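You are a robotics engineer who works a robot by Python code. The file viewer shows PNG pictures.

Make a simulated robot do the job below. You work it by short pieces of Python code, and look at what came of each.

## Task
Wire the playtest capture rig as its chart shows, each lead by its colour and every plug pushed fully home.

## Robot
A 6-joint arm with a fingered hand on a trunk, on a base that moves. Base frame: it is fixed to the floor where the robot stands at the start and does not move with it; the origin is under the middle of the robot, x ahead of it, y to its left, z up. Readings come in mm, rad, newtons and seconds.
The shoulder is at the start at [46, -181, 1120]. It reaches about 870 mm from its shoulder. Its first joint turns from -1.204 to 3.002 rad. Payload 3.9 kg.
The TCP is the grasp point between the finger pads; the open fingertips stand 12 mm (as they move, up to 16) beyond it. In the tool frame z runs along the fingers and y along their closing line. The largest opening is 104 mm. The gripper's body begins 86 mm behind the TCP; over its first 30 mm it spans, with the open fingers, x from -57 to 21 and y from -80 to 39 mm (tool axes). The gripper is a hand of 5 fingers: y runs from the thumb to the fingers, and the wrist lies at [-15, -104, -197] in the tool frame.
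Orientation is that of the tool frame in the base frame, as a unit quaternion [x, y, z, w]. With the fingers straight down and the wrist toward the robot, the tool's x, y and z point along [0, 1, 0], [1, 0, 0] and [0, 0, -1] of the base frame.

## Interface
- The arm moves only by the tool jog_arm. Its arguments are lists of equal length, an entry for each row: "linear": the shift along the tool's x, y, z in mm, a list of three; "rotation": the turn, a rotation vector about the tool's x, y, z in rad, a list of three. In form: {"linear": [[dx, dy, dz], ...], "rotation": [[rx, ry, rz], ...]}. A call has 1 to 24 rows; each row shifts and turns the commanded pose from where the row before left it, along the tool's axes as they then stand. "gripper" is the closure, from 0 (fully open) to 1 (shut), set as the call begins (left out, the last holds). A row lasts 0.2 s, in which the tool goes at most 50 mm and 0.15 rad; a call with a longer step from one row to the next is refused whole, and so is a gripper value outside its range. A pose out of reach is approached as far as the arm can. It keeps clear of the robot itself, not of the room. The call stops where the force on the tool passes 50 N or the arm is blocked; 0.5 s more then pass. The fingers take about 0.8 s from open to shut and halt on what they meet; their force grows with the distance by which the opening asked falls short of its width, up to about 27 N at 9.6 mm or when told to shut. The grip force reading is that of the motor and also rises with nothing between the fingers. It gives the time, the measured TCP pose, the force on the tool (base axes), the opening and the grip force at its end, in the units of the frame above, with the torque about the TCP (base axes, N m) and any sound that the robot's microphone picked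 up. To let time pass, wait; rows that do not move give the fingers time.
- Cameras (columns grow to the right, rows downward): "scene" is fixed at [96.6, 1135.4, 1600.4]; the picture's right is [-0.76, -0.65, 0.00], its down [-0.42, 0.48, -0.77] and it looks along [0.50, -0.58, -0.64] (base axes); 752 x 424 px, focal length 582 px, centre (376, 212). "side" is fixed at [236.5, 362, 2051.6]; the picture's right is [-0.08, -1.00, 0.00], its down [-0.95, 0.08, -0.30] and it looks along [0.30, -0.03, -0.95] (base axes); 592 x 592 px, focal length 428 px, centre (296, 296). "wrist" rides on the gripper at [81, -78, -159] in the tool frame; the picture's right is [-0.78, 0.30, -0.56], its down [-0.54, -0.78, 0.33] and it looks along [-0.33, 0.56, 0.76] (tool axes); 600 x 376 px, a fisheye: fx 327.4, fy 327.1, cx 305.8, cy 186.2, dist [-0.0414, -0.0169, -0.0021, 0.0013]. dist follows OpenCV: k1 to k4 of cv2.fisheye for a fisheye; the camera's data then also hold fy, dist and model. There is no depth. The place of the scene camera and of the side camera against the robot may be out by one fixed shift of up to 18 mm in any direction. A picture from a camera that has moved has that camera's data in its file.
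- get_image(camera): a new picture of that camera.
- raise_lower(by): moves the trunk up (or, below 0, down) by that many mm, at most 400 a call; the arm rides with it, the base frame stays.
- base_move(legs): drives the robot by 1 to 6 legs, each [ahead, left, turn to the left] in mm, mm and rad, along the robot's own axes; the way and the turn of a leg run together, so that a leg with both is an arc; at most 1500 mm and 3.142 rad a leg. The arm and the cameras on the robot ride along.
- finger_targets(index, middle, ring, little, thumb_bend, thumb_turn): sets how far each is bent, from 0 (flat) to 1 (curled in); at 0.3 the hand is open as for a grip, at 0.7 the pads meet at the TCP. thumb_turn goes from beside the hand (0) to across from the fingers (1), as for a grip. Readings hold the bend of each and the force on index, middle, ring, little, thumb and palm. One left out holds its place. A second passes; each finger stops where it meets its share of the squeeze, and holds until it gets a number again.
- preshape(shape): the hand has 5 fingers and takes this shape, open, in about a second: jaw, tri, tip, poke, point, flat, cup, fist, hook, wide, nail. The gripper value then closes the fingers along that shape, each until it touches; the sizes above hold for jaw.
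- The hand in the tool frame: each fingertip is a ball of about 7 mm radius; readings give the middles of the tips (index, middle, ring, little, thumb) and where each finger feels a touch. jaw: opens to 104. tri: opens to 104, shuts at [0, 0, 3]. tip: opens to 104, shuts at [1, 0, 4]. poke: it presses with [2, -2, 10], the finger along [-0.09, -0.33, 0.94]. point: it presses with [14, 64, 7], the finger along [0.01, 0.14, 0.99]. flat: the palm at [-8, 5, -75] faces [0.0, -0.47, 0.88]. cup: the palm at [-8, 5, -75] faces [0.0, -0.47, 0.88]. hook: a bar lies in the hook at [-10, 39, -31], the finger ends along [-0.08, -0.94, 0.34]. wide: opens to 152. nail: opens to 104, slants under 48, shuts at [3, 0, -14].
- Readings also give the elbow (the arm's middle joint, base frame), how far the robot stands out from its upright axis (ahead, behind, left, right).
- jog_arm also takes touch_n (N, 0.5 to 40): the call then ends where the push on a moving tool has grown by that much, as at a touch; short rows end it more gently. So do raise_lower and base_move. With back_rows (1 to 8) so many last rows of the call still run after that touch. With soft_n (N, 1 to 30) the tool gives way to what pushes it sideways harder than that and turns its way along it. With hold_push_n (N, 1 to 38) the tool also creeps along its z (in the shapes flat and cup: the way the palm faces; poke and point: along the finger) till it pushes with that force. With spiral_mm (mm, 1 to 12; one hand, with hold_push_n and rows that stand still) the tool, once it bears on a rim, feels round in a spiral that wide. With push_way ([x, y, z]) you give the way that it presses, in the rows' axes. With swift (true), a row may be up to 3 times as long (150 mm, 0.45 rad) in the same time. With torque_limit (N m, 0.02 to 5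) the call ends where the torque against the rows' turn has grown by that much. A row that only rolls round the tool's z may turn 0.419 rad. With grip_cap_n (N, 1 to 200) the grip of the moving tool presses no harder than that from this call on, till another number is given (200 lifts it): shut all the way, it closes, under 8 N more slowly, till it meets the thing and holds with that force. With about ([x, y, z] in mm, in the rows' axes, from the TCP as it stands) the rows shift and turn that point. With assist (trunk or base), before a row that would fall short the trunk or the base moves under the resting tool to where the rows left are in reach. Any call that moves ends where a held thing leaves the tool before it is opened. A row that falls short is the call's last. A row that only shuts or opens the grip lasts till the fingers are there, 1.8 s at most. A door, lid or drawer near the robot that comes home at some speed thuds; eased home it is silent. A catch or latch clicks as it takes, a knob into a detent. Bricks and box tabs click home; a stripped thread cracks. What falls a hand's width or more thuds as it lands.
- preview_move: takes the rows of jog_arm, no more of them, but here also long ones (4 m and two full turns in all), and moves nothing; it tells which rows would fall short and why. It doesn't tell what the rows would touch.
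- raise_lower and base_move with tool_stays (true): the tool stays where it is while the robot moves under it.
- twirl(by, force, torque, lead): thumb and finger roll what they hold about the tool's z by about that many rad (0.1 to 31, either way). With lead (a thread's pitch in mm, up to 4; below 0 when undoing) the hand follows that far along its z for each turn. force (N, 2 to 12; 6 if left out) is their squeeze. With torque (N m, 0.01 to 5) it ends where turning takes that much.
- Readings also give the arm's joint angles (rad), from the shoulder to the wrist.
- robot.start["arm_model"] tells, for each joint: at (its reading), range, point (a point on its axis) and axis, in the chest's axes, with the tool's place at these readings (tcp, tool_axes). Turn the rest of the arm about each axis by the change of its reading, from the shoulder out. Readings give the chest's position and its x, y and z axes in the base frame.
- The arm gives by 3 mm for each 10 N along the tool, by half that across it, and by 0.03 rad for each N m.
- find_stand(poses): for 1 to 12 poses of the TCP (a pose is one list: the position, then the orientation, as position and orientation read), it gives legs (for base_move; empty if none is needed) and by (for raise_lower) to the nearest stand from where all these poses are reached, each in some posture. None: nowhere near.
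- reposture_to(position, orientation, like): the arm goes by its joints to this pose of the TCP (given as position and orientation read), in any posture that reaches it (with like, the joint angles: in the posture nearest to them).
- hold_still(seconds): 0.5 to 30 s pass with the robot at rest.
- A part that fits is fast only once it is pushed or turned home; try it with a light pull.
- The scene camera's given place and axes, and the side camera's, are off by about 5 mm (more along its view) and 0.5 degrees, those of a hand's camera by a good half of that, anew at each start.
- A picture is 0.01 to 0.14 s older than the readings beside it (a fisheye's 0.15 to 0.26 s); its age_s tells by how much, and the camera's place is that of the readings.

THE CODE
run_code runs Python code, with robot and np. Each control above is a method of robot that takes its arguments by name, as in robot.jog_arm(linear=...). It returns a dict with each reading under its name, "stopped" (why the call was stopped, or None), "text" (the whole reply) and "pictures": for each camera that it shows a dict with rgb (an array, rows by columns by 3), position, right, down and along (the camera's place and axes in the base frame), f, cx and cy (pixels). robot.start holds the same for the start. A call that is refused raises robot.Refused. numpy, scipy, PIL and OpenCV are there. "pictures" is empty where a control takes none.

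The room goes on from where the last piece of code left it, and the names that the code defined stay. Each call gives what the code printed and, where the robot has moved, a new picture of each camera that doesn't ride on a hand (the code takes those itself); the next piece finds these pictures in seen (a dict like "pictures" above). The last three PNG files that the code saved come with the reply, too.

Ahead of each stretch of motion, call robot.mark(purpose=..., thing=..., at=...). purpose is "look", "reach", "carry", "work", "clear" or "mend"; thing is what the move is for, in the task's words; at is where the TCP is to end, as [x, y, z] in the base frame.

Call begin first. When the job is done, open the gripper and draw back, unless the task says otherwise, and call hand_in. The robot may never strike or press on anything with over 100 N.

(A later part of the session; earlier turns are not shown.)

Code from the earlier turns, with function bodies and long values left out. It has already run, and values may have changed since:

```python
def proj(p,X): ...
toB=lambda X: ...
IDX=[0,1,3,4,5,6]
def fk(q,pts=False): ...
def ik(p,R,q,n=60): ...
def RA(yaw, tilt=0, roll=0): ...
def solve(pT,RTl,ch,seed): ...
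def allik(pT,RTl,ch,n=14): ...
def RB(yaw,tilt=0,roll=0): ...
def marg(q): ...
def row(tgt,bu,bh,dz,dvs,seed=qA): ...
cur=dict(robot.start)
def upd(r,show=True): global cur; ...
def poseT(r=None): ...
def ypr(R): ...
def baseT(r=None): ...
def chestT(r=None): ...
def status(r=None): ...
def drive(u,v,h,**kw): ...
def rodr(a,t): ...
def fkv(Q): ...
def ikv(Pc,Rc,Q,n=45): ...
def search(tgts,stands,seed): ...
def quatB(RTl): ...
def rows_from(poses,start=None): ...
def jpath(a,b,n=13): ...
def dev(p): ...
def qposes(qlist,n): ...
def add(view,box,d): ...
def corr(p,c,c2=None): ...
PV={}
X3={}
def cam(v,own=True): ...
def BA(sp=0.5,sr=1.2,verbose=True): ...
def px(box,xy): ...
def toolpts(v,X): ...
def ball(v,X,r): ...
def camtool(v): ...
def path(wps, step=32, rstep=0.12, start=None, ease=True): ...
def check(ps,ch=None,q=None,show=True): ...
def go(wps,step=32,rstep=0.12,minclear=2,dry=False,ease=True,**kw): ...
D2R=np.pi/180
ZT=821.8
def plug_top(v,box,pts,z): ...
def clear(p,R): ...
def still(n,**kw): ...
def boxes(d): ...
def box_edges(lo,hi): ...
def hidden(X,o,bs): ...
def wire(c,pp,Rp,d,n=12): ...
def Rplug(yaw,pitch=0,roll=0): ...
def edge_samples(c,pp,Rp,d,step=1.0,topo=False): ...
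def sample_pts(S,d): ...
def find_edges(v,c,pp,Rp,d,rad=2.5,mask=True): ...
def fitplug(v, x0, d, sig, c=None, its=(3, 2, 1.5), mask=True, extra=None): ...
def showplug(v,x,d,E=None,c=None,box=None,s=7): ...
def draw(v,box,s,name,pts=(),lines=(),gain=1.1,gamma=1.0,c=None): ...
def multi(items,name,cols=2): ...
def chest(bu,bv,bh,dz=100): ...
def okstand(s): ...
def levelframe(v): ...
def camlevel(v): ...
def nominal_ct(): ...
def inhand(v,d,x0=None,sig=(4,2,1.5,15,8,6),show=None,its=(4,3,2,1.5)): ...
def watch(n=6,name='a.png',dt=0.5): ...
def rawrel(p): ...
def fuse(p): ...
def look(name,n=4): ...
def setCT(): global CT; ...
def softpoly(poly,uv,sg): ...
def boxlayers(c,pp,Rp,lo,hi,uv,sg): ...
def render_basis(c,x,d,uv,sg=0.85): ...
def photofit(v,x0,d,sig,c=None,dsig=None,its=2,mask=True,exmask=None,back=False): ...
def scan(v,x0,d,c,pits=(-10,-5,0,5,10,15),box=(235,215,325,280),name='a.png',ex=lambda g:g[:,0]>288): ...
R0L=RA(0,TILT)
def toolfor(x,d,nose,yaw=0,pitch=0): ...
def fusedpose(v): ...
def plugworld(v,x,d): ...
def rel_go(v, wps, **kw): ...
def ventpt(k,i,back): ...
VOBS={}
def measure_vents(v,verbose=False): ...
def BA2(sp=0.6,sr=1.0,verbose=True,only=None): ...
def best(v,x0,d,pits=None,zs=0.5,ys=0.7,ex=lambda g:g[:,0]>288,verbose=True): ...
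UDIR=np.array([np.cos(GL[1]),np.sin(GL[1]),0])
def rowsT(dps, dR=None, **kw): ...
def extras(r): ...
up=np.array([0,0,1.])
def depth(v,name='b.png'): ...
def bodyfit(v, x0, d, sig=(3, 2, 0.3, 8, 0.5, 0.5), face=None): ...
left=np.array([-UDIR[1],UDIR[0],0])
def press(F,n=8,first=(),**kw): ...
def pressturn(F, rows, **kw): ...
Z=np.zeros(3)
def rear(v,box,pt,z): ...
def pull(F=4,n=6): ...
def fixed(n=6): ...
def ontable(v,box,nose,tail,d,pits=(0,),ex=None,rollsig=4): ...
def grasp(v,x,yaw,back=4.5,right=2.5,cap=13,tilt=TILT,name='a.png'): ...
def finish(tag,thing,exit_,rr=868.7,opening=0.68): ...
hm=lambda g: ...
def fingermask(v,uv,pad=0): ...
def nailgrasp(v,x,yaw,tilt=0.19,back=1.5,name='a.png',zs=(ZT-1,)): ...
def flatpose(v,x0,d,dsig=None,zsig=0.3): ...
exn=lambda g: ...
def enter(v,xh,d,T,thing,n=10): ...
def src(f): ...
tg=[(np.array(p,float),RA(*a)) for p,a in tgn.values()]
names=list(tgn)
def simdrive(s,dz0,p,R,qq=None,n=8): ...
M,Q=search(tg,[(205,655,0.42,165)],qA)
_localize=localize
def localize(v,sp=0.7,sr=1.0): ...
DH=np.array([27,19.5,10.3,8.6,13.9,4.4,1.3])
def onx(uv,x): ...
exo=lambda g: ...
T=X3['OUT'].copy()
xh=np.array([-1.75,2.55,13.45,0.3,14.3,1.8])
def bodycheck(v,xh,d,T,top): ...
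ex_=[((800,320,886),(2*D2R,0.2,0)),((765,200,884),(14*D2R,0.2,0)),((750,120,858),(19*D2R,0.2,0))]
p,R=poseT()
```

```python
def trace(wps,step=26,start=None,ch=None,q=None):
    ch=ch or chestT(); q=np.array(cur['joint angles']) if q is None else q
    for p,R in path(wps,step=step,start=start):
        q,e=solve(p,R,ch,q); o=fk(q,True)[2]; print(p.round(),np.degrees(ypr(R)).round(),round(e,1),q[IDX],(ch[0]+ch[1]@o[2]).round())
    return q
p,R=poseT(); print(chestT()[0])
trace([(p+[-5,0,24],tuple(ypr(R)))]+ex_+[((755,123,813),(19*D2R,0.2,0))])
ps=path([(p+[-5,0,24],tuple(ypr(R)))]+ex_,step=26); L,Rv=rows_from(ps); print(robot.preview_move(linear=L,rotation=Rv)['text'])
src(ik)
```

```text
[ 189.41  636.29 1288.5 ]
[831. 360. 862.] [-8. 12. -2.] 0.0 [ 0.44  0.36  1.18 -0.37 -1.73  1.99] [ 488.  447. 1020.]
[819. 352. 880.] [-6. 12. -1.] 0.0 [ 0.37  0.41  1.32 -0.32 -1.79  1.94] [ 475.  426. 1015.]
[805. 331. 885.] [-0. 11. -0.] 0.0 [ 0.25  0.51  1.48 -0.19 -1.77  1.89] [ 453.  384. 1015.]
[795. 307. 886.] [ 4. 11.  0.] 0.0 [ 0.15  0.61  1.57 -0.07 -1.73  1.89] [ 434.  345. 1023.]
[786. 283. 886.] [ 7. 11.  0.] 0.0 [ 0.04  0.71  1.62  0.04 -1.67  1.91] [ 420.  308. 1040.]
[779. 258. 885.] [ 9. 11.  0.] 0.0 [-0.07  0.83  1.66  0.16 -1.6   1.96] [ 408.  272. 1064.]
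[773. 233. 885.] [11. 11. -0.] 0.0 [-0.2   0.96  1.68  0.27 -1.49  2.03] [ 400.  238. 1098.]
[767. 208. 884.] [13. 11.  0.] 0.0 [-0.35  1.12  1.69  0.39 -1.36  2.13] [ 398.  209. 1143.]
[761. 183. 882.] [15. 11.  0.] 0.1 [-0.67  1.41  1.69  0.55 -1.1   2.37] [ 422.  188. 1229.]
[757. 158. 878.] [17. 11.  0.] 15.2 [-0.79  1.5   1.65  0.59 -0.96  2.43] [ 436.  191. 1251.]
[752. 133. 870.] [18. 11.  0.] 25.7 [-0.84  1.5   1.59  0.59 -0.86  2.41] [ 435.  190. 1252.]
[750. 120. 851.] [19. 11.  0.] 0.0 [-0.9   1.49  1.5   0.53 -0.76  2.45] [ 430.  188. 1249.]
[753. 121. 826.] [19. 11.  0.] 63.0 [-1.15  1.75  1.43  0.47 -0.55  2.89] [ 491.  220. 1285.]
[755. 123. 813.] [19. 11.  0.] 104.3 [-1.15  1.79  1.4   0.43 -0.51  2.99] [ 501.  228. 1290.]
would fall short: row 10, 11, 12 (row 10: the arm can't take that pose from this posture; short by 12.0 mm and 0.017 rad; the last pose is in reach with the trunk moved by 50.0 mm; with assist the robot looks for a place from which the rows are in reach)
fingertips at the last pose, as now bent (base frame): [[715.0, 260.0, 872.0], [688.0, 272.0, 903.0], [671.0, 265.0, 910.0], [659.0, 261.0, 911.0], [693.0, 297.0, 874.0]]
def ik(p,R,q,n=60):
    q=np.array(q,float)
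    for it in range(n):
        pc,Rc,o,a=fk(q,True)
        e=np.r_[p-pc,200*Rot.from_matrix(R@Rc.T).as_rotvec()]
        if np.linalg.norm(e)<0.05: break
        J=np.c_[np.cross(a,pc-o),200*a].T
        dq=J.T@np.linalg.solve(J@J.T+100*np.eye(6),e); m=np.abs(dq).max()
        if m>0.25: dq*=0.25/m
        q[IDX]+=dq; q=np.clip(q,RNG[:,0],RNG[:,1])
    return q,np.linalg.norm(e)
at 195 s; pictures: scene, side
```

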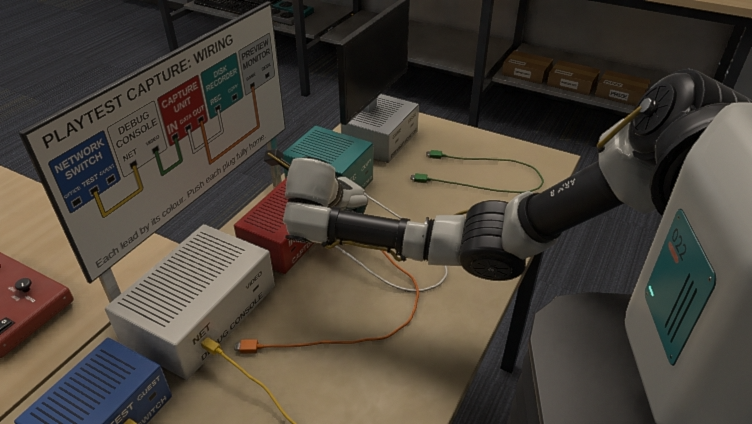

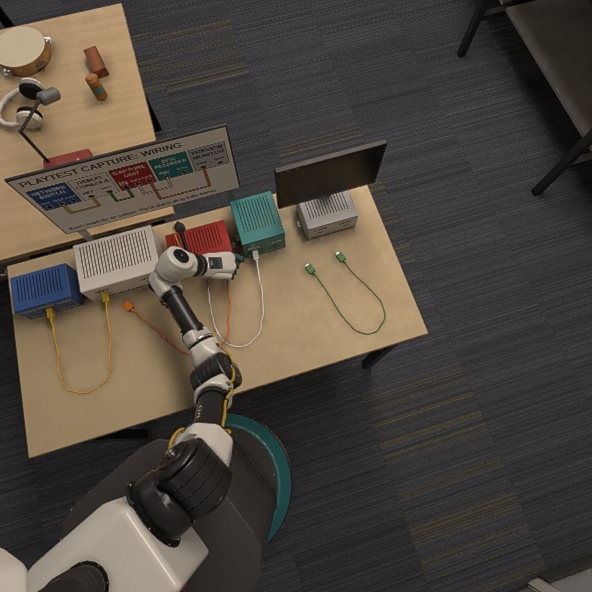

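```python
ch0=chestT()
for ddz in (0,30,50):
    ch=(ch0[0]+[-0.1*ddz,0,ddz],ch0[1]); print('ddz',ddz)
    trace([(p+[-5,0,24],tuple(ypr(R))),((800,320,882),(0*D2R,0.2,0)),((790,215,868),(8*D2R,0.2,0)),((758,123,845),(15*D2R,0.2,0)),((755,123,813),(17*D2R,0.2,0))],step=45,ch=ch)
    for n,(pp,RR) in zip(names,tg):
        if n in('g2','GAME','o1','VIDb','IN'): 
            q,e=solve(pp,RR,ch,Q[names.index(n),0]); print('   ',n,round(e,1),q[IDX])
```

```text
ddz 0
[830. 360. 869.] [-8. 12. -2.] 0.0 [ 0.44  0.37  1.2  -0.37 -1.75  1.98] [ 487.  445. 1020.]
[808. 338. 881.] [-3. 11. -1.] 0.0 [ 0.3   0.46  1.42 -0.24 -1.78  1.92] [ 460.  401. 1013.]
[797. 302. 881.] [ 2. 11. -0.] 0.0 [ 0.16  0.6   1.53 -0.08 -1.72  1.91] [ 438.  349. 1023.]
[794. 262. 876.] [ 5. 11.  0.] 0.0 [ 0.06  0.73  1.53  0.06 -1.62  1.92] [ 426.  307. 1044.]
[791. 222. 869.] [ 7. 11.  0.] 0.0 [-0.04  0.85  1.51  0.18 -1.49  1.94] [ 416.  272. 1068.]
[782. 183. 863.] [10. 11.  0.] 0.0 [-0.18  0.98  1.5   0.3  -1.35  1.98] [ 404.  238. 1101.]
[769. 145. 857.] [12. 11.  0.] 0.0 [-0.35  1.11  1.48  0.41 -1.17  2.05] [ 396.  210. 1140.]
[756. 123. 833.] [16. 11.  0.] 0.0 [-0.43  1.11  1.41  0.4  -1.01  2.03] [ 386.  206. 1142.]
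[755. 123. 813.] [17. 11.  0.] 0.0 [-0.35  1.02  1.34  0.33 -0.99  1.95] [ 382.  219. 1116.]
    VIDb 0.0 [ 0.68 -0.08  0.84 -0.7  -1.74  2.22]
    g2 0.0 [-0.1   1.    0.88  0.47 -0.77  1.58]
    IN 0.0 [ 0.47  0.13  1.18 -0.56 -1.69  1.95]
    GAME 0.0 [ 0.26  0.88  0.78  0.19 -1.01  1.78]
    o1 0.0 [ 0.65 -0.2   0.75 -0.8  -1.63  2.24]
ddz 30
[830. 360. 869.] [-8. 12. -2.] 0.0 [ 0.45  0.35  1.1  -0.38 -1.67  2.02] [ 485.  452. 1049.]
[808. 338. 881.] [-3. 11. -1.] 0.0 [ 0.3   0.44  1.33 -0.26 -1.7   1.95] [ 455.  409. 1039.]
[797. 302. 881.] [ 2. 11. -0.] 0.0 [ 0.17  0.56  1.43 -0.12 -1.64  1.91] [ 434.  361. 1046.]
[794. 262. 876.] [ 5. 11.  0.] 0.0 [ 0.09  0.67  1.43 -0.01 -1.54  1.91] [ 423.  324. 1062.]
[791. 222. 869.] [ 7. 11.  0.] 0.0 [ 0.01  0.77  1.41  0.1  -1.42  1.91] [ 414.  293. 1080.]
[782. 183. 863.] [10. 11.  0.] 0.0 [-0.1   0.87  1.38  0.2  -1.29  1.92] [ 403.  262. 1103.]
[769. 145. 857.] [12. 11.  0.] 0.0 [-0.22  0.96  1.36  0.29 -1.15  1.94] [ 392.  236. 1128.]
[756. 123. 833.] [16. 11.  0.] 0.0 [-0.28  0.96  1.28  0.29 -1.    1.9 ] [ 382.  233. 1129.]
[755. 123. 813.] [17. 11.  0.] 0.0 [-0.22  0.9   1.21  0.24 -0.95  1.85] [ 383.  246. 1111.]
    VIDb 0.0 [ 0.71 -0.07  0.7  -0.68 -1.65  2.29]
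    g2 0.0 [ 0.1   0.9   0.64  0.38 -0.67  1.45]
    IN 0.0 [ 0.48  0.12  1.07 -0.56 -1.61  2.  ]
    GAME 0.0 [ 0.42  0.81  0.52  0.07 -0.86  1.74]
    o1 0.0 [ 0.7  -0.19  0.57 -0.78 -1.53  2.33]
ddz 50
[830. 360. 869.] [-8. 12. -2.] 0.0 [ 0.46  0.34  1.02 -0.39 -1.6   2.05] [ 485.  457. 1070.]
[808. 338. 881.] [-3. 11. -1.] 0.0 [ 0.31  0.42  1.26 -0.28 -1.64  1.97] [ 453.  416. 1058.]
[797. 302. 881.] [ 2. 11. -0.] 0.0 [ 0.18  0.53  1.36 -0.15 -1.58  1.92] [ 432.  370. 1062.]
[794. 262. 876.] [ 5. 11.  0.] 0.0 [ 0.11  0.63  1.36 -0.05 -1.48  1.91] [ 422.  335. 1075.]
[791. 222. 869.] [ 7. 11.  0.] 0.0 [ 0.04  0.72  1.33  0.05 -1.37  1.89] [ 415.  306. 1091.]
[782. 183. 863.] [10. 11.  0.] 0.0 [-0.05  0.81  1.3   0.14 -1.25  1.89] [ 404.  278. 1109.]
[769. 145. 857.] [12. 11.  0.] 0.0 [-0.15  0.89  1.27  0.23 -1.12  1.89] [ 393.  254. 1129.]
[756. 123. 833.] [16. 11.  0.] 0.0 [-0.2   0.89  1.19  0.24 -0.96  1.85] [ 385.  250. 1128.]
[755. 123. 813.] [17. 11.  0.] 0.0 [-0.15  0.83  1.1   0.19 -0.9   1.81] [ 387.  264. 1115.]
    VIDb 0.0 [ 0.74 -0.07  0.58 -0.68 -1.57  2.35]
    g2 0.6 [ 0.39  0.83  0.25  0.29 -0.5   1.28]
    IN 0.0 [ 0.49  0.12  0.99 -0.56 -1.54  2.04]
    GAME 3.1 [ 0.62  0.77  0.19 -0.07 -0.66  1.74]
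    o1 0.0 [ 0.75 -0.18  0.4  -0.78 -1.45  2.41]
at 195 s; pictures: none, as the robot has not moved
```

```python
W=[(p+[-5,-1,24],tuple(ypr(R))),((800,320,882),(0*D2R,0.2,0)),((790,215,868),(8*D2R,0.2,0)),((758,120,847),(15*D2R,0.2,0))]
ps=path(W,step=26); L,Rv=rows_from(ps); t=robot.preview_move(linear=L,rotation=Rv)['text']; print(t)
if 'fall short' not in t.split('\n')[0] or 'no row' in t:
    robot.mark(purpose='reach',thing='first green plug',at=toB([755,123,813.5]).tolist())
    go(W,step=26,minclear=0); look('n0',6); localize('n0')
    multi([('n0',(0,0,600,376),2,{})],'a.png',cols=1)
```

```text
every row is in reach
fingertips at the last pose, as now bent (base frame): [[722.0, 261.0, 861.0], [696.0, 275.0, 892.0], [678.0, 269.0, 899.0], [665.0, 266.0, 900.0], [702.0, 299.0, 863.0]]
check n 12 err 0.0 margin 0.22 (j6) q4 1.18 elbow z 1014 r 354 clear (5.8, (2, -42, -26), 2)
t 197.7 stop None | pT [757.01 121.34 847.7 ] yaw/tilt/roll [14.83 11.69  0.  ] | F [-0.06 -0.29  1.1 ] w 29.5 ff 0.1 | q [-0.53  1.22  1.48  0.47 -1.01  2.15] base [206.26 650.1    0.42]
n0 6 vents rms 0.13 [-1.23  0.83 -0.63 -1.25 -0.55  0.42] tcp [757.48 123.26 846.98] cam [ 782.58  209.41 1020.61]
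n0 5 vents rms 0.15 [-1.21  0.84 -0.55 -0.82 -0.52  0.09] tcp [757.49 123.15 846.95] cam [ 782.56  209.36 1020.55]
at 198 s; pictures: scene, side, a.png
```

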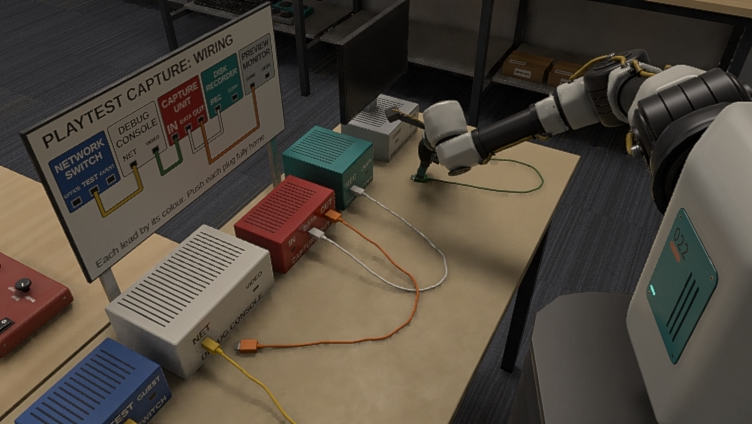

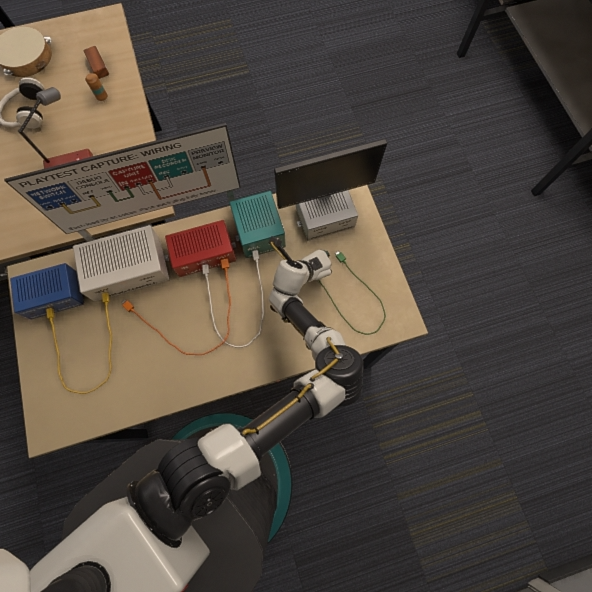

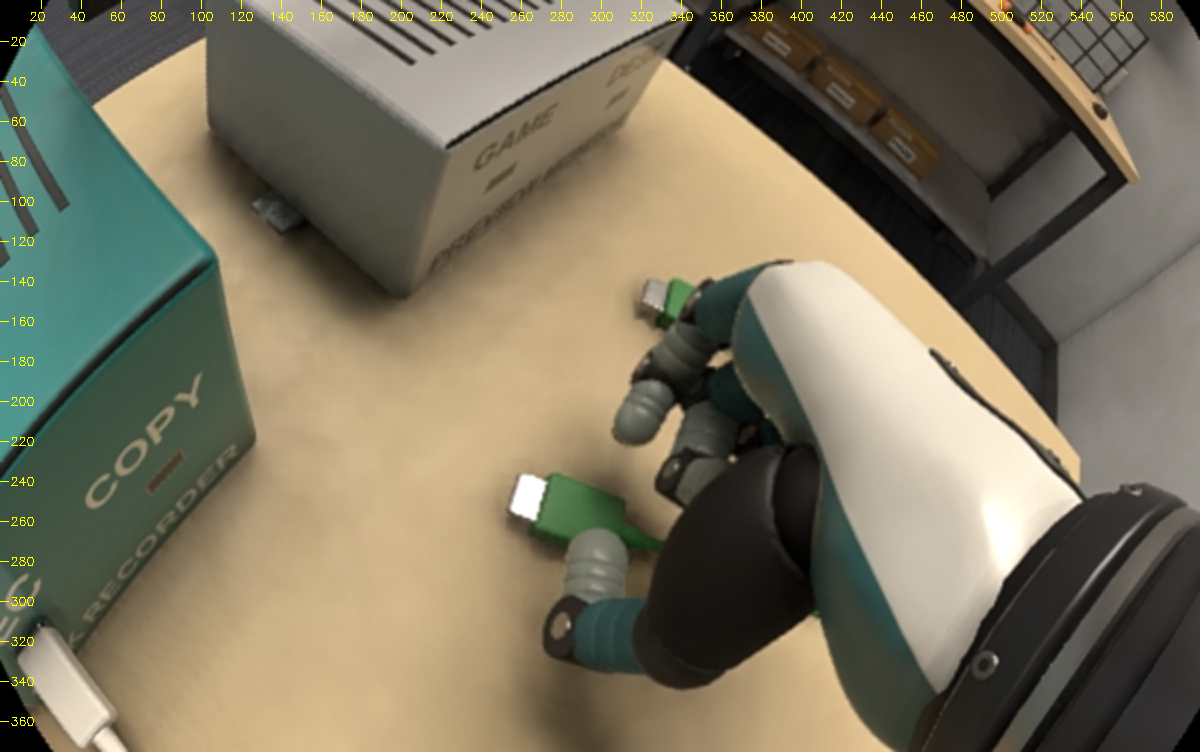

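```python
exo=lambda g:g[:,0]>324
xo,xl,_=flatpose('n0',np.r_[756.8,123.5,ZT+5.15,19,0,0],DH)
m=proj(cam('n0'),X3['GAME']); b3=(int(m[0])-30,int(m[1])-25,int(m[0])+30,int(m[1])+25); print(b3)
multi([showplug('n0',xo,DH,c=cam('n0')),('n0',b3,11,{'pts':[X3['GAME']]})],'a.png')
```

```text
n0 [756.42 123.74 827.12  18.52  -0.04   7.1 ] [27.  19.5 10.3  8.6 13.9  4.4  1.3] 0.128 in hand [  3.97   0.83 -19.45   3.79  14.04   6.11]
(219, 62, 279, 112)
at 198 s; pictures: a.png
```

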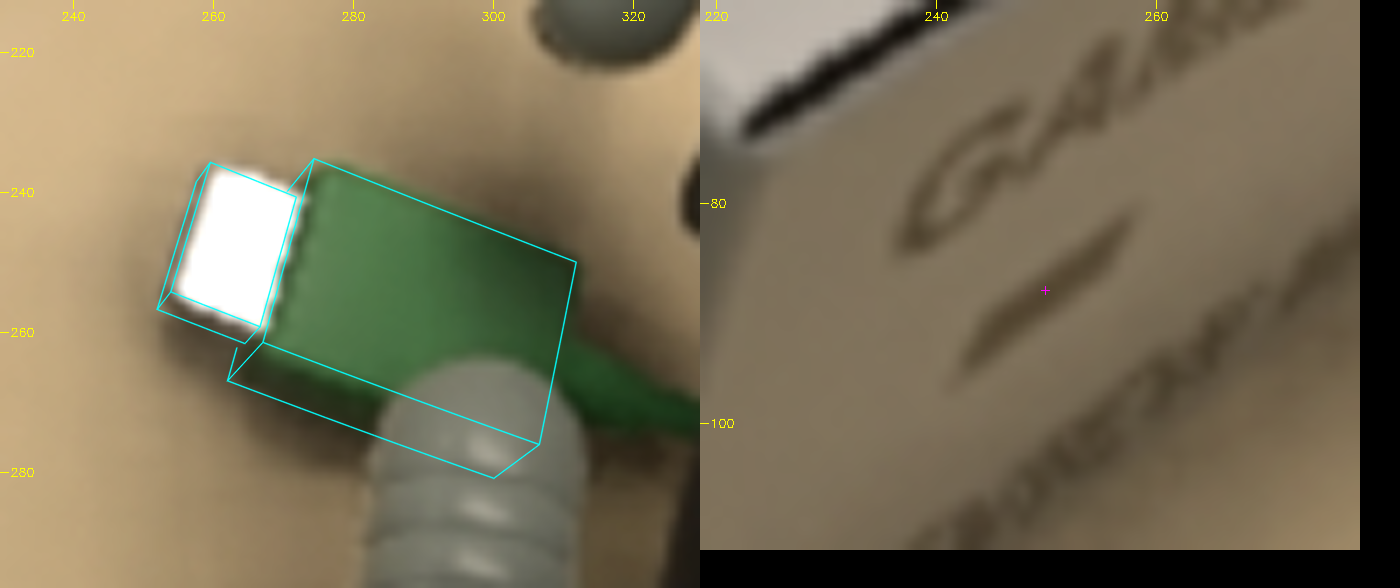

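```python
add('n0',(219,62,11),{'GAME':(347,295)})
def nailgrasp(v,x,yaw,tilt=0.2,back=2.0,name='a.png',zs=(ZT-2,),opening=0.65,pre=()):
    a=np.array([np.cos(yaw*D2R),np.sin(yaw*D2R),0]); p=np.array([x[0],x[1],0])-back*a
    pf=fusedpose(v)[0]; pm=poseT()[0]; p[:2]+=0.5*(pf-pm)[:2]
    rel_go(v,list(pre)+[(p+[0,0,z],(yaw*D2R,tilt,0)) for z in zs],step=8,gripper=opening)
    pw=(poseT()[1].T@-up).tolist()
    rowsT([Z]*7,hold_push_n=3,push_way=pw); look(v+'d')
    rowsT([Z]*3,hold_push_n=3,push_way=pw,gripper=1.0,grip_cap_n=5); look(v+'g',6)
    multi([(v+'d',(235,185,355,305),6,{'gain':1.0}),(v+'g',(235,185,355,305),6,{'gain':1.0})],name)
robot.mark(purpose='reach',thing='first green plug',at=toB([754.5,123,813.5]).tolist())
nailgrasp('n0',np.r_[756.6,123.7],17.0,back=2.2)
```

```text
check n 5 err 0.0 margin 0.68 (j1) q4 1.37 elbow z 1126 r 465 clear (69.3, (8, 48, -32), 4)
t 199.2 stop None | pT [752.8  121.75 818.8 ] yaw/tilt/roll [16.73 11.5  -0.02] | F [ 0.27 -0.16 -0.5 ] w 36.1 ff 0.1 | q [-0.42  1.08  1.4   0.36 -0.99  2.02] base [206.26 650.1    0.42]
t 200.8 stop None | pT [753.31 121.74 813.1 ] yaw/tilt/roll [16.84 11.5  -0.03] | F [ 0.47 -0.2   4.3 ] w 36.7 ff 0.0 | q [-0.38  1.04  1.36  0.34 -0.99  1.98] base [206.16 650.12   0.42]
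[1.3, 24.7, -13.7] [1.8, -25.9, -15.2] [0.8, 0.1, 0.0, 0.0, 3.5, 0.0] torque [0.07 0.03 0.03] ['mean force: [0.01, 0.14, 0.61]', 'touch: [[-3.1, 20.8, -8.0], -, -, -, [-2.8, -28.5, -8.3]]']
t 202.0 stop None | pT [753.35 121.93 813.1 ] yaw/tilt/roll [16.82 11.58 -0.17] | F [-1.16 -0.15  2.3 ] w 17.9 ff 5.1 | q [-0.39  1.04  1.37  0.34 -0.99  1.99] base [206.26 650.1    0.42]
[3.3, 13.7, -14.2] [3.1, -18.4, -14.9] [2.1, 0.0, 0.0, 0.1, 4.2, 0.0] torque [0.04 0.   0.02] ['mean force: [-0.3, 0.36, 3.64]', 'touch: [[2.3, 10.4, -12.2], -, -, -, [0.4, -17.8, -11.0]]']
at 202 s; pictures: scene, side, a.png
```

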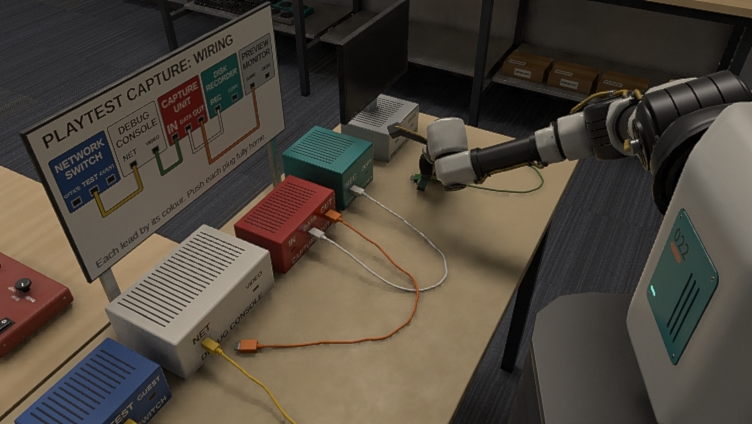

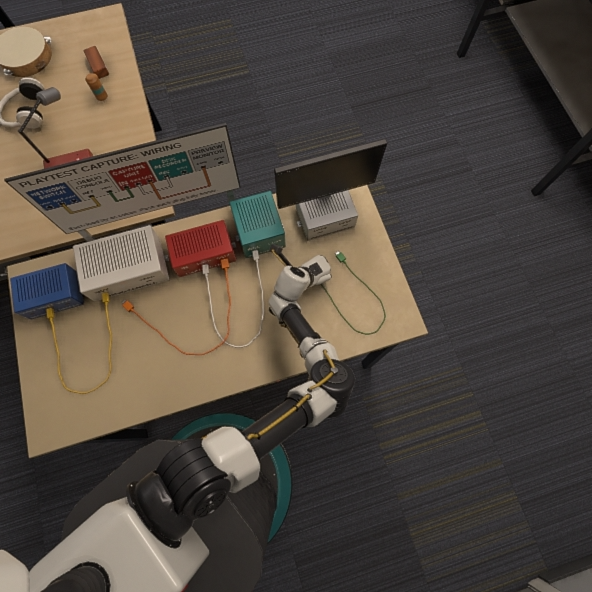

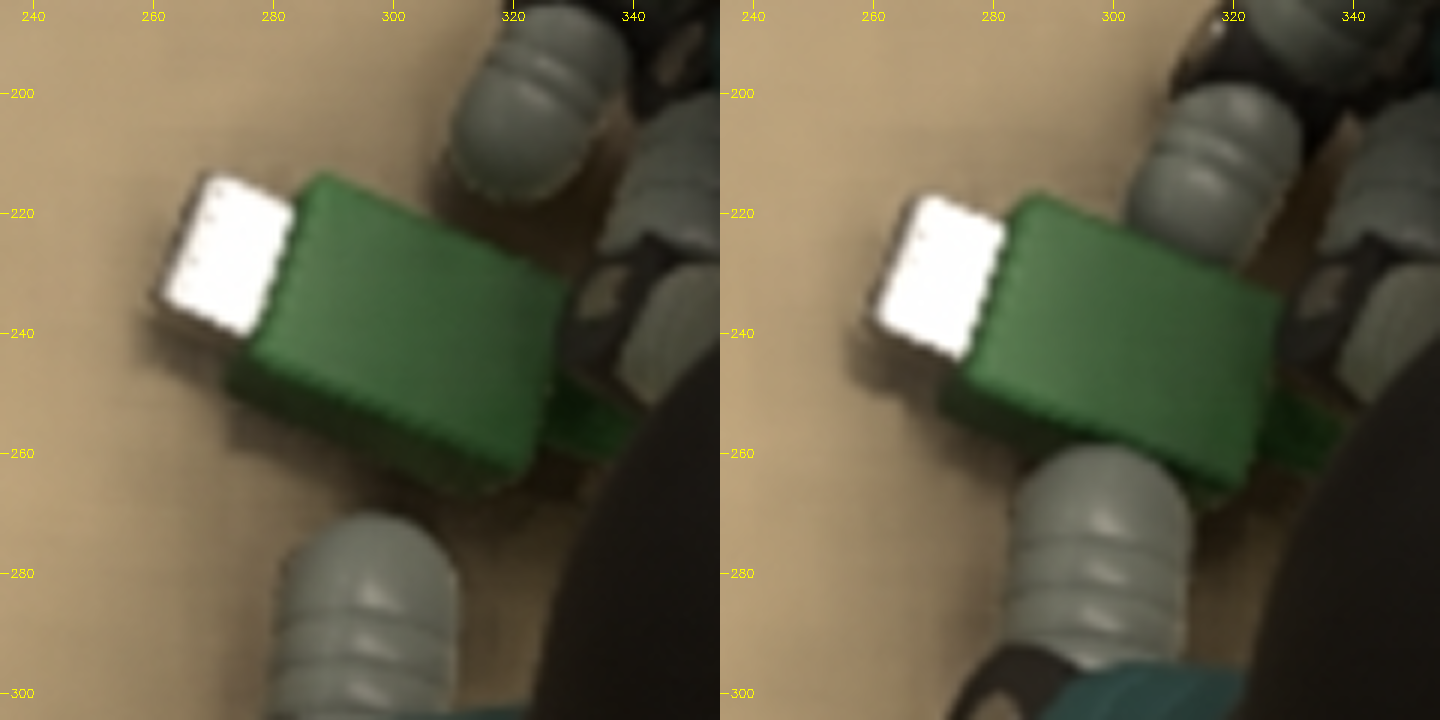

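```python
localize('n0d'); localize('n0g')
xd,xl,_=flatpose('n0d',np.r_[756.6,123.7,ZT+5.15,18.7,0,0],DH)
xg,xl,_=flatpose('n0g',np.r_[756,125,ZT+5.15,19,0,0],DH)
st0=[(206,650,0.42,160)]
for pos in ((740,60),(720,100),(700,140),(660,140)):
    out=[]
    for yw in (-20,-40,-55,-70,-85):
        t_=[(np.r_[pos,813.],RA(yw*D2R,0.2,0)),(np.r_[pos,850.],RA(yw*D2R,0.2,0))]
        M,Q_=search(t_,st0,np.array(cur['joint angles'])); out.append((yw,M[:,0].round(2).tolist(),clear(*t_[0])[0]))
    print(pos,out)
```

```text
Traceback (most recent call last):
  File "code52", line 3, in localize
    measure_vents(v); o=VOBS[v]; X=np.array([ventpt(k,i,b) for k,i,b,uv in o]).reshape(-1,3); UV=np.array([uv for k,i,b,uv in o]).reshape(-1,2)
    ~~~~~~~~~~~~~^^^
  File "code48", line 12, in measure_vents
    c=cam(v); g=VIEWS[v]['f32'].mean(2); out=[]
  File "code24", line 29, in cam
    return corr(VIEWS[v],CAL['W'],PV.get(v) if own else None)
  File "code24", line 21, in corr
    if c2 is not None: c=c+c2
                         ~^~~
TypeError: unsupported operand type(s) for +: 'float' and 'NoneType'
at 202 s; pictures: none, as the robot has not moved
```

```python
def localize(v,sp=0.7,sr=1.0):
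    bestn=(-3,0)
    for dv in (0,-2.2,2.2):
        PV[v]=np.array([0,dv,0,0,0,0.]); n=measure_vents(v)
        if n>bestn[0]+2: bestn=(n,dv)
    PV[v]=np.array([0,bestn[1],0,0,0,0.]); _localize(v,sp*1.5,sr*1.5)
    if len(VOBS[v])<4: PV[v]=np.zeros(6); return
    _localize(v,sp*1.5 if bestn[1] else sp,sr*1.5 if bestn[1] else sr)
localize('n0d'); localize('n0g')
xd,xl,_=flatpose('n0d',np.r_[756.6,123.7,ZT+5.15,18.7,0,0],DH)
xg,xl,_=flatpose('n0g',np.r_[756,125,ZT+5.15,19,0,0],DH)
st0=[(206,650,0.42,160)]
for pos in ((740,60),(720,100),(700,140),(660,140)):
    out=[]
    for yw in (-20,-40,-55,-70,-85):
        t_=[(np.r_[pos,813.],RA(yw*D2R,0.2,0)),(np.r_[pos,850.],RA(yw*D2R,0.2,0))]
        M,Q_=search(t_,st0,np.array(cur['joint angles'])); out.append((yw,M[:,0].round(2).tolist(),clear(*t_[0])[0]))
    print(pos,out)
```

```text
n0d few vents
n0g few vents
n0d [756.77 124.82 827.55  17.66  -0.05   5.65] [27.  19.5 10.3  8.6 13.9  4.4  1.3] 0.127 in hand [ 0.1   2.01 15.16  0.8  14.21  5.5 ]
n0g [756.37 126.92 827.41  18.44  -0.05   6.11] [27.  19.5 10.3  8.6 13.9  4.4  1.3] 0.126 in hand [ 0.27  3.99 15.09  1.61 14.16  5.84]
(740, 60) [(-20, [0.41, 0.54], 65.3), (-40, [0.02, 0.28], 55.2), (-55, [-1.0, -1.0], 45.2), (-70, [-1.0, -1.0], 35.7), (-85, [-1.0, -1.0], 16.1)]
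(720, 100) [(-20, [0.57, 0.51], 60.4), (-40, [0.42, 0.31], 60.9), (-55, [0.18, 0.25], 57.2), (-70, [-1.0, -1.0], 42.2), (-85, [-1.0, -1.0], 34.1)]
(700, 140) [(-20, [0.47, 0.43], 73.6), (-40, [0.29, 0.2], 62.5), (-55, [0.21, 0.1], 63.2), (-70, [0.2, 0.05], 53.9), (-85, [-1.0, 0.11], 42.4)]
(660, 140) [(-20, [0.43, -1.0], 106.8), (-40, [0.28, 0.22], 93.7), (-55, [0.16, 0.1], 92.8), (-70, [0.09, 0.01], 83.2), (-85, [0.0, -1.0], 68.1)]
at 202 s; pictures: none, as the robot has not moved
```

```python
W1=[((770,170,848),(12*D2R,0.2,0)),((770,240,874),(8*D2R,0.2,0)),((758,350,884),(6*D2R,0.2,0)),((752,480,880),(6*D2R,0.2,0)),((754,565,866),(2*D2R,0.2,0)),((762,589,850),(-1*D2R,0.2,0))]
p,R=poseT(); trace(W1,step=40,start=(p+[0,0,18],R)); _=check(path(W1,step=26,start=(p+[0,0,18],R)))
```

```text
[761. 138. 837.] [15. 12. -0.] 0.0 [-0.37  1.08  1.43  0.37 -1.09  2.02] [ 387.  213. 1130.]
[770. 172. 849.] [12. 11.  0.] 0.0 [-0.26  1.01  1.49  0.32 -1.26  2.01] [ 393.  228. 1109.]
[770. 206. 863.] [10. 11.  0.] 0.0 [-0.2   0.96  1.59  0.27 -1.42  2.03] [ 396.  239. 1095.]
[770. 242. 874.] [ 8. 11.  0.] 0.0 [-0.12  0.87  1.65  0.19 -1.56  2.01] [ 400.  261. 1072.]
[767. 279. 879.] [ 7. 11.  0.] 0.0 [-0.05  0.75  1.69  0.08 -1.67  1.98] [ 403.  290. 1045.]
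[762. 316. 883.] [ 6. 11.  0.] 0.0 [ 0.01  0.63  1.72 -0.04 -1.76  1.93] [ 404.  325. 1021.]
[758. 353. 884.] [ 6. 11. -0.] 0.0 [ 0.07  0.5   1.73 -0.17 -1.82  1.87] [ 405.  365. 1000.]
[755. 391. 884.] [ 6. 11. -0.] 0.0 [ 0.13  0.38  1.72 -0.31 -1.84  1.82] [406. 407. 985.]
[753. 428. 882.] [ 6. 11. -0.] 0.0 [ 0.18  0.25  1.69 -0.44 -1.85  1.78] [406. 450. 977.]
[752. 465. 881.] [ 6. 11. -0.] 0.0 [ 0.23  0.14  1.65 -0.56 -1.84  1.76] [405. 490. 974.]
[752. 503. 878.] [ 6. 11.  0.] 0.0 [ 0.27  0.04  1.59 -0.66 -1.83  1.77] [405. 527. 976.]
[753. 540. 872.] [ 4. 11.  0.] 0.0 [ 0.32 -0.06  1.49 -0.75 -1.82  1.83] [407. 561. 982.]
[756. 575. 861.] [ 1. 11.  0.] 0.0 [ 0.38 -0.13  1.36 -0.8  -1.81  1.93] [413. 589. 993.]
[762. 589. 850.] [-1. 11.  0.] 0.0 [ 0.42 -0.14  1.26 -0.8  -1.79  2.01] [ 421.  599. 1000.]
check n 20 err 0.0 margin 0.16 (j6) q4 1.26 elbow z 974 r 229 clear (60.1, (8, 48, -32), 4)
at 202 s; pictures: none, as the robot has not moved
```

```python
W1=[((770,170,848),(12*D2R,0.2,0)),((772,240,874),(8*D2R,0.2,0)),((768,350,884),(4*D2R,0.2,0)),((766,480,880),(2*D2R,0.2,0)),((764,565,866),(0*D2R,0.2,0)),((768,589,850),(-1*D2R,0.2,0))]
def prev(wps,start=None,step=26):
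    ps=([start] if start is not None else [])+path(wps,step=step,start=start); L,Rv=rows_from(ps); t=robot.preview_move(linear=L[:24],rotation=Rv[:24])['text'].split('\n')[0]; print(t); return t.startswith('every row')
assert prev(W1,(p+[0,0,18],R))
robot.mark(purpose='carry',thing='green plug to the console VIDEO socket',at=toB([820,589,848.5]).tolist())
r=rowsT([4*up,7*up,7*up],gripper=1.0,grip_cap_n=12)
if r['width']>14 and not r['stopped']:
    go(W1,step=26)
    look('n1',6); localize('n1')
    m=proj(cam('n1'),X3['VIDEO']); b3=(int(m[0])-40,int(m[1])-35,int(m[0])+40,int(m[1])+35); print(b3)
    xh=best('n1',np.array([0,2.7,13.5,1.5,14.3,3]),DH,pits=(8,11,14,17),zs=0.3,ys=1.2,ex=exo)
    multi([('n1',b3,9,{'pts':[X3['VIDEO']]}),showplug('n1',xh,DH,c=camlevel('n1'))],'a.png')
    multi([('n1',(0,0,600,376),2,{})],'b.png',cols=1)
```

```text
every row is in reach
t 203.4 stop None | pT [753.5  120.26 829.9 ] yaw/tilt/roll [16.73 11.5  -0.02] | F [ 0.09 -0.53  0.  ] w 15.6 ff 5.6 | q [-0.48  1.14  1.43  0.4  -0.99  2.07] base [206.26 650.1    0.42]
[2.8, 13.5, -13.4] [3.1, -17.8, -15.5] [5.5, 0.0, 0.1, 0.0, 5.6, 0.0] torque [0.02 0.02 0.  ] ['touch: [[0.7, 9.4, -10.4], -, -, -, [2.2, -11.8, -12.7]]']
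check n 20 err 0.0 margin 0.15 (j6) q4 1.23 elbow z 981 r 241 clear (60.1, (8, 48, -32), 3)
t 208.7 stop None | pT [765.76 588.93 847.6 ] yaw/tilt/roll [-0.74 11.75 -0.16] | F [0.24 0.15 0.1 ] w 15.9 ff 5.4 | q [ 0.43 -0.14  1.25 -0.81 -1.78  2.01] base [206.26 650.1    0.42]
['touch: [[0.6, 8.7, -11.0], -, -, -, [1.4, -12.8, -14.3]]']
n1 11 vents rms 0.08 [-1.05  1.08 -0.55  0.39 -0.47 -0.71] tcp [766.53 590.47 846.88] cam [ 813.83  667.38 1020.22]
n1 10 vents rms 0.06 [-1.05  1.06 -0.59 -0.08 -0.37 -0.36] tcp [766.51 590.55 846.9 ] cam [ 813.85  667.39 1020.26]
(127, 139, 207, 209)
8 [-0.77  1.99 13.67  0.96  8.02  3.81] 0.1214 world [791.1  592.61 857.99] [ 0.21 -6.1   3.94]
11 [-0.62  2.23 13.36  1.13 11.    4.48] 0.1116 world [791.26 592.91 858.8 ] [ 0.36 -3.12  4.65]
14 [-0.36  2.45 13.26  1.43 13.98  4.46] 0.1244 world [791.52 593.24 859.79] [ 0.65 -0.14  4.7 ]
17 [-0.01  2.7  13.44  2.1  16.98  4.63] 0.149 world [791.88 593.73 861.03] [1.28 2.86 5.03]
at 209 s; pictures: scene, side, a.png, b.png
```

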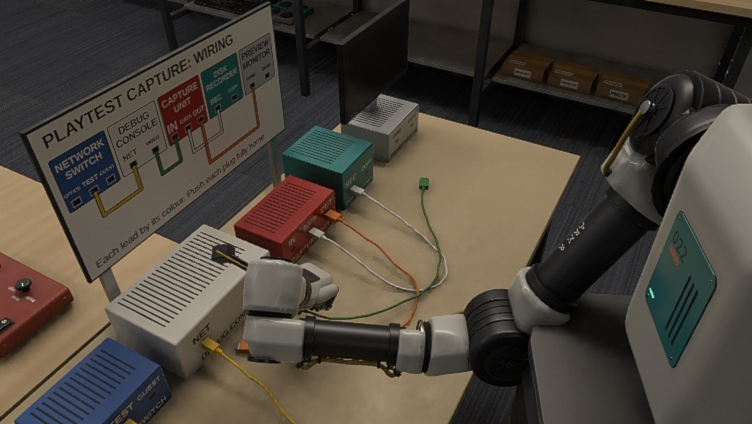

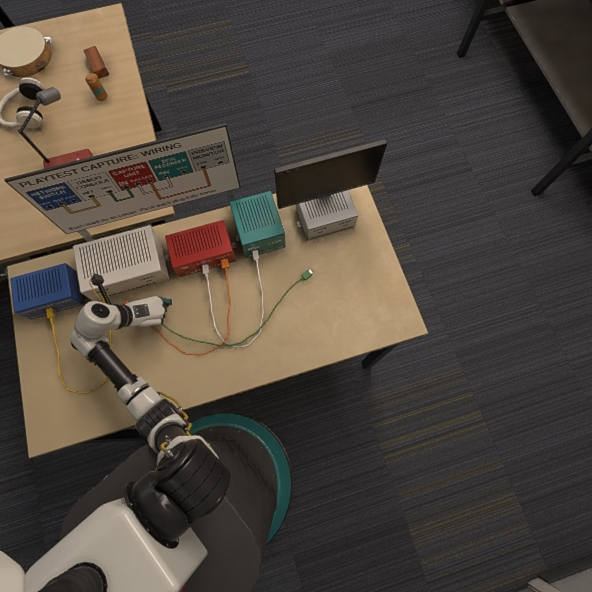

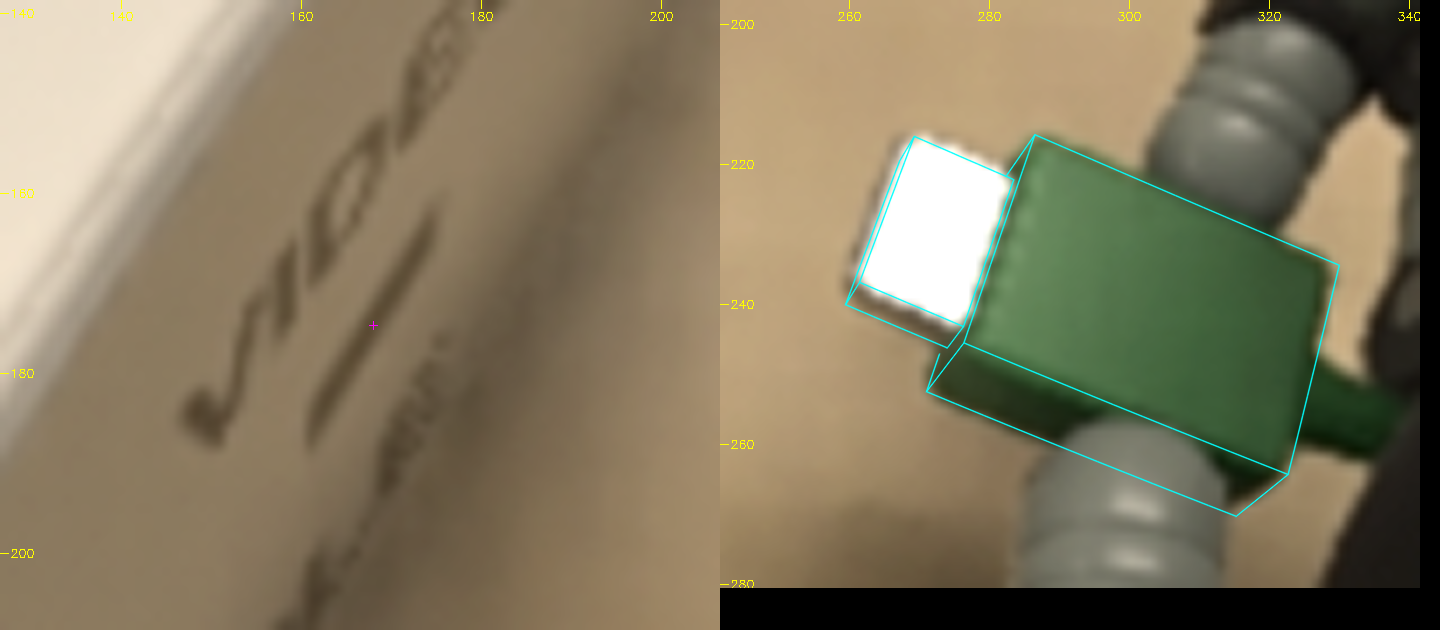

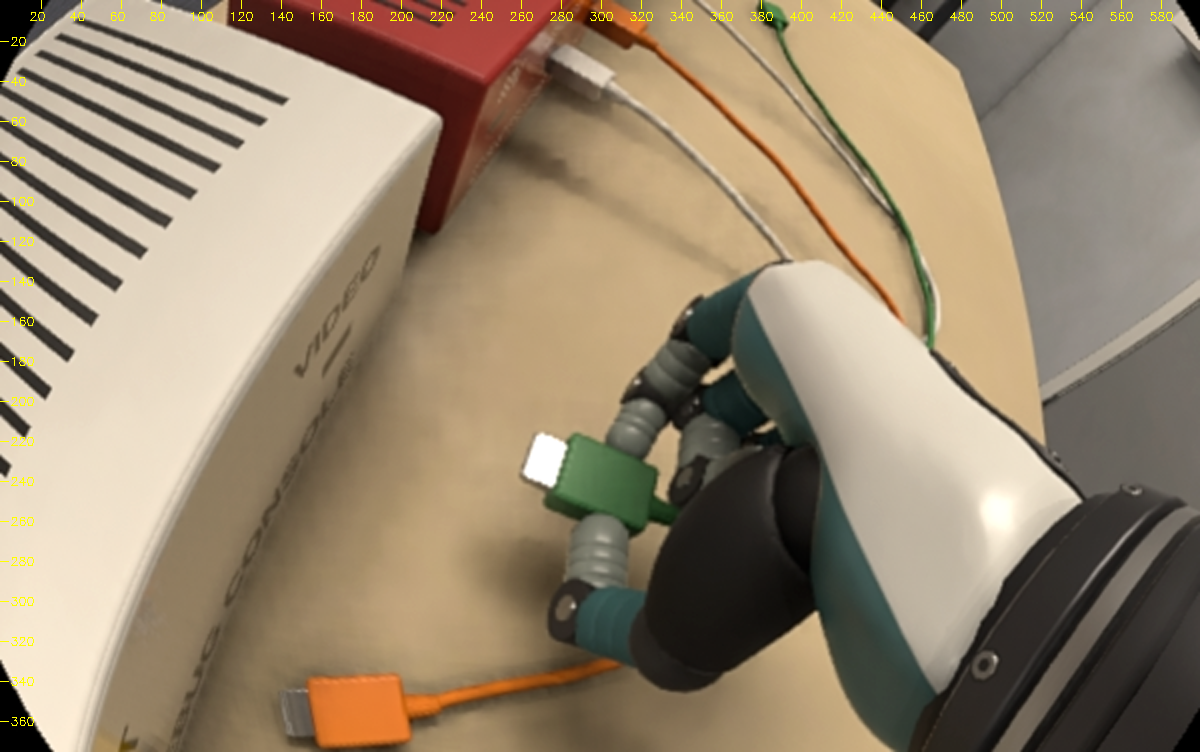

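```python
add('n1',(127,139,9),{'VIDEO':(373,327)})
BA2(verbose=False); print({k:X3[k] for k in ('OUT','DATA','VIDEO','IN','GAME')},PV['n1'],fusedpose('n1')[0])
xh=np.array([-0.36,2.45,13.4,1.4,14.0,1.5])
T=X3['VIDEO'].copy(); T[2]=861.9
print(toolfor(xh,DH,T-9*UDIR,yaw=-1))
rel_go('n1',[toolfor(xh,DH,T-9*UDIR,yaw=-1)],step=18)
look('n2',6); localize('n2')
xh2=best('n2',xh,DH,pits=(8,11,14),zs=0.3,ys=1.2,ex=exo); print(plugworld('n2',xh,DH)[0]-T)
multi([('n2',(215,185,345,305),6,{'pts':[T]}),showplug('n2',xh2,DH,c=camlevel('n2'))],'a.png'); print(T)
```

```text
{'OUT': array([850.41, 363.2 , 862.33]), 'DATA': array([850.56, 421.67, 862.41]), 'VIDEO': array([851.48, 591.58, 862.48]), 'IN': array([851.  , 479.42, 862.45]), 'GAME': array([848.57,  60.73, 862.46])} [-0.95  1.   -0.54 -0.08 -0.44 -0.44] [766.45 590.45 846.91]
(array([817.38, 589.26, 848.89]), array([-0.04,  0.21, -0.03]))
check n 4 err 0.0 margin 0.23 (j6) q4 0.97 elbow z 1003 r 246 clear (25.9, (6, 30, -18), 1)
t 209.8 stop None | pT [815.36 588.69 849.  ] yaw/tilt/roll [-2.3  11.36 -1.81] | F [-0.3   0.48  0.3 ] w 15.9 ff 5.5 | q [ 0.6  -0.09  0.98 -0.76 -1.74  2.09] base [206.26 650.1    0.42]
['touch: [[1.6, 8.9, -11.7], -, -, -, [2.0, -11.3, -13.5]]']
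n2 25 vents rms 0.12 [ 1.09  0.54  0.52  0.19  0.74 -1.13] tcp [814.36 589.12 849.01] cam [ 865.04  669.82 1019.94]
n2 25 vents rms 0.15 [ 1.13  0.58  0.56  0.18  0.75 -1.  ] tcp [814.31 589.12 848.97] cam [ 864.98  669.82 1019.9 ]
8 [-0.64  1.79 13.57  1.32  8.01  4.71] 0.1376 world [839.1  590.76 859.73] [-1.19 -6.43  3.2 ]
11 [-0.31  2.44 13.76  0.97 11.    6.4 ] 0.1299 world [839.59 591.3  860.97] [-1.46 -3.43  4.8 ]
14 [ 0.06  2.86 13.97  1.27 13.99  7.34] 0.1311 world [840.06 591.84 862.21] [-1.08 -0.45  5.83]
[-11.98  -0.09  -0.12]
[851.48 591.58 861.9 ]
at 210 s; pictures: scene, side, a.png
```

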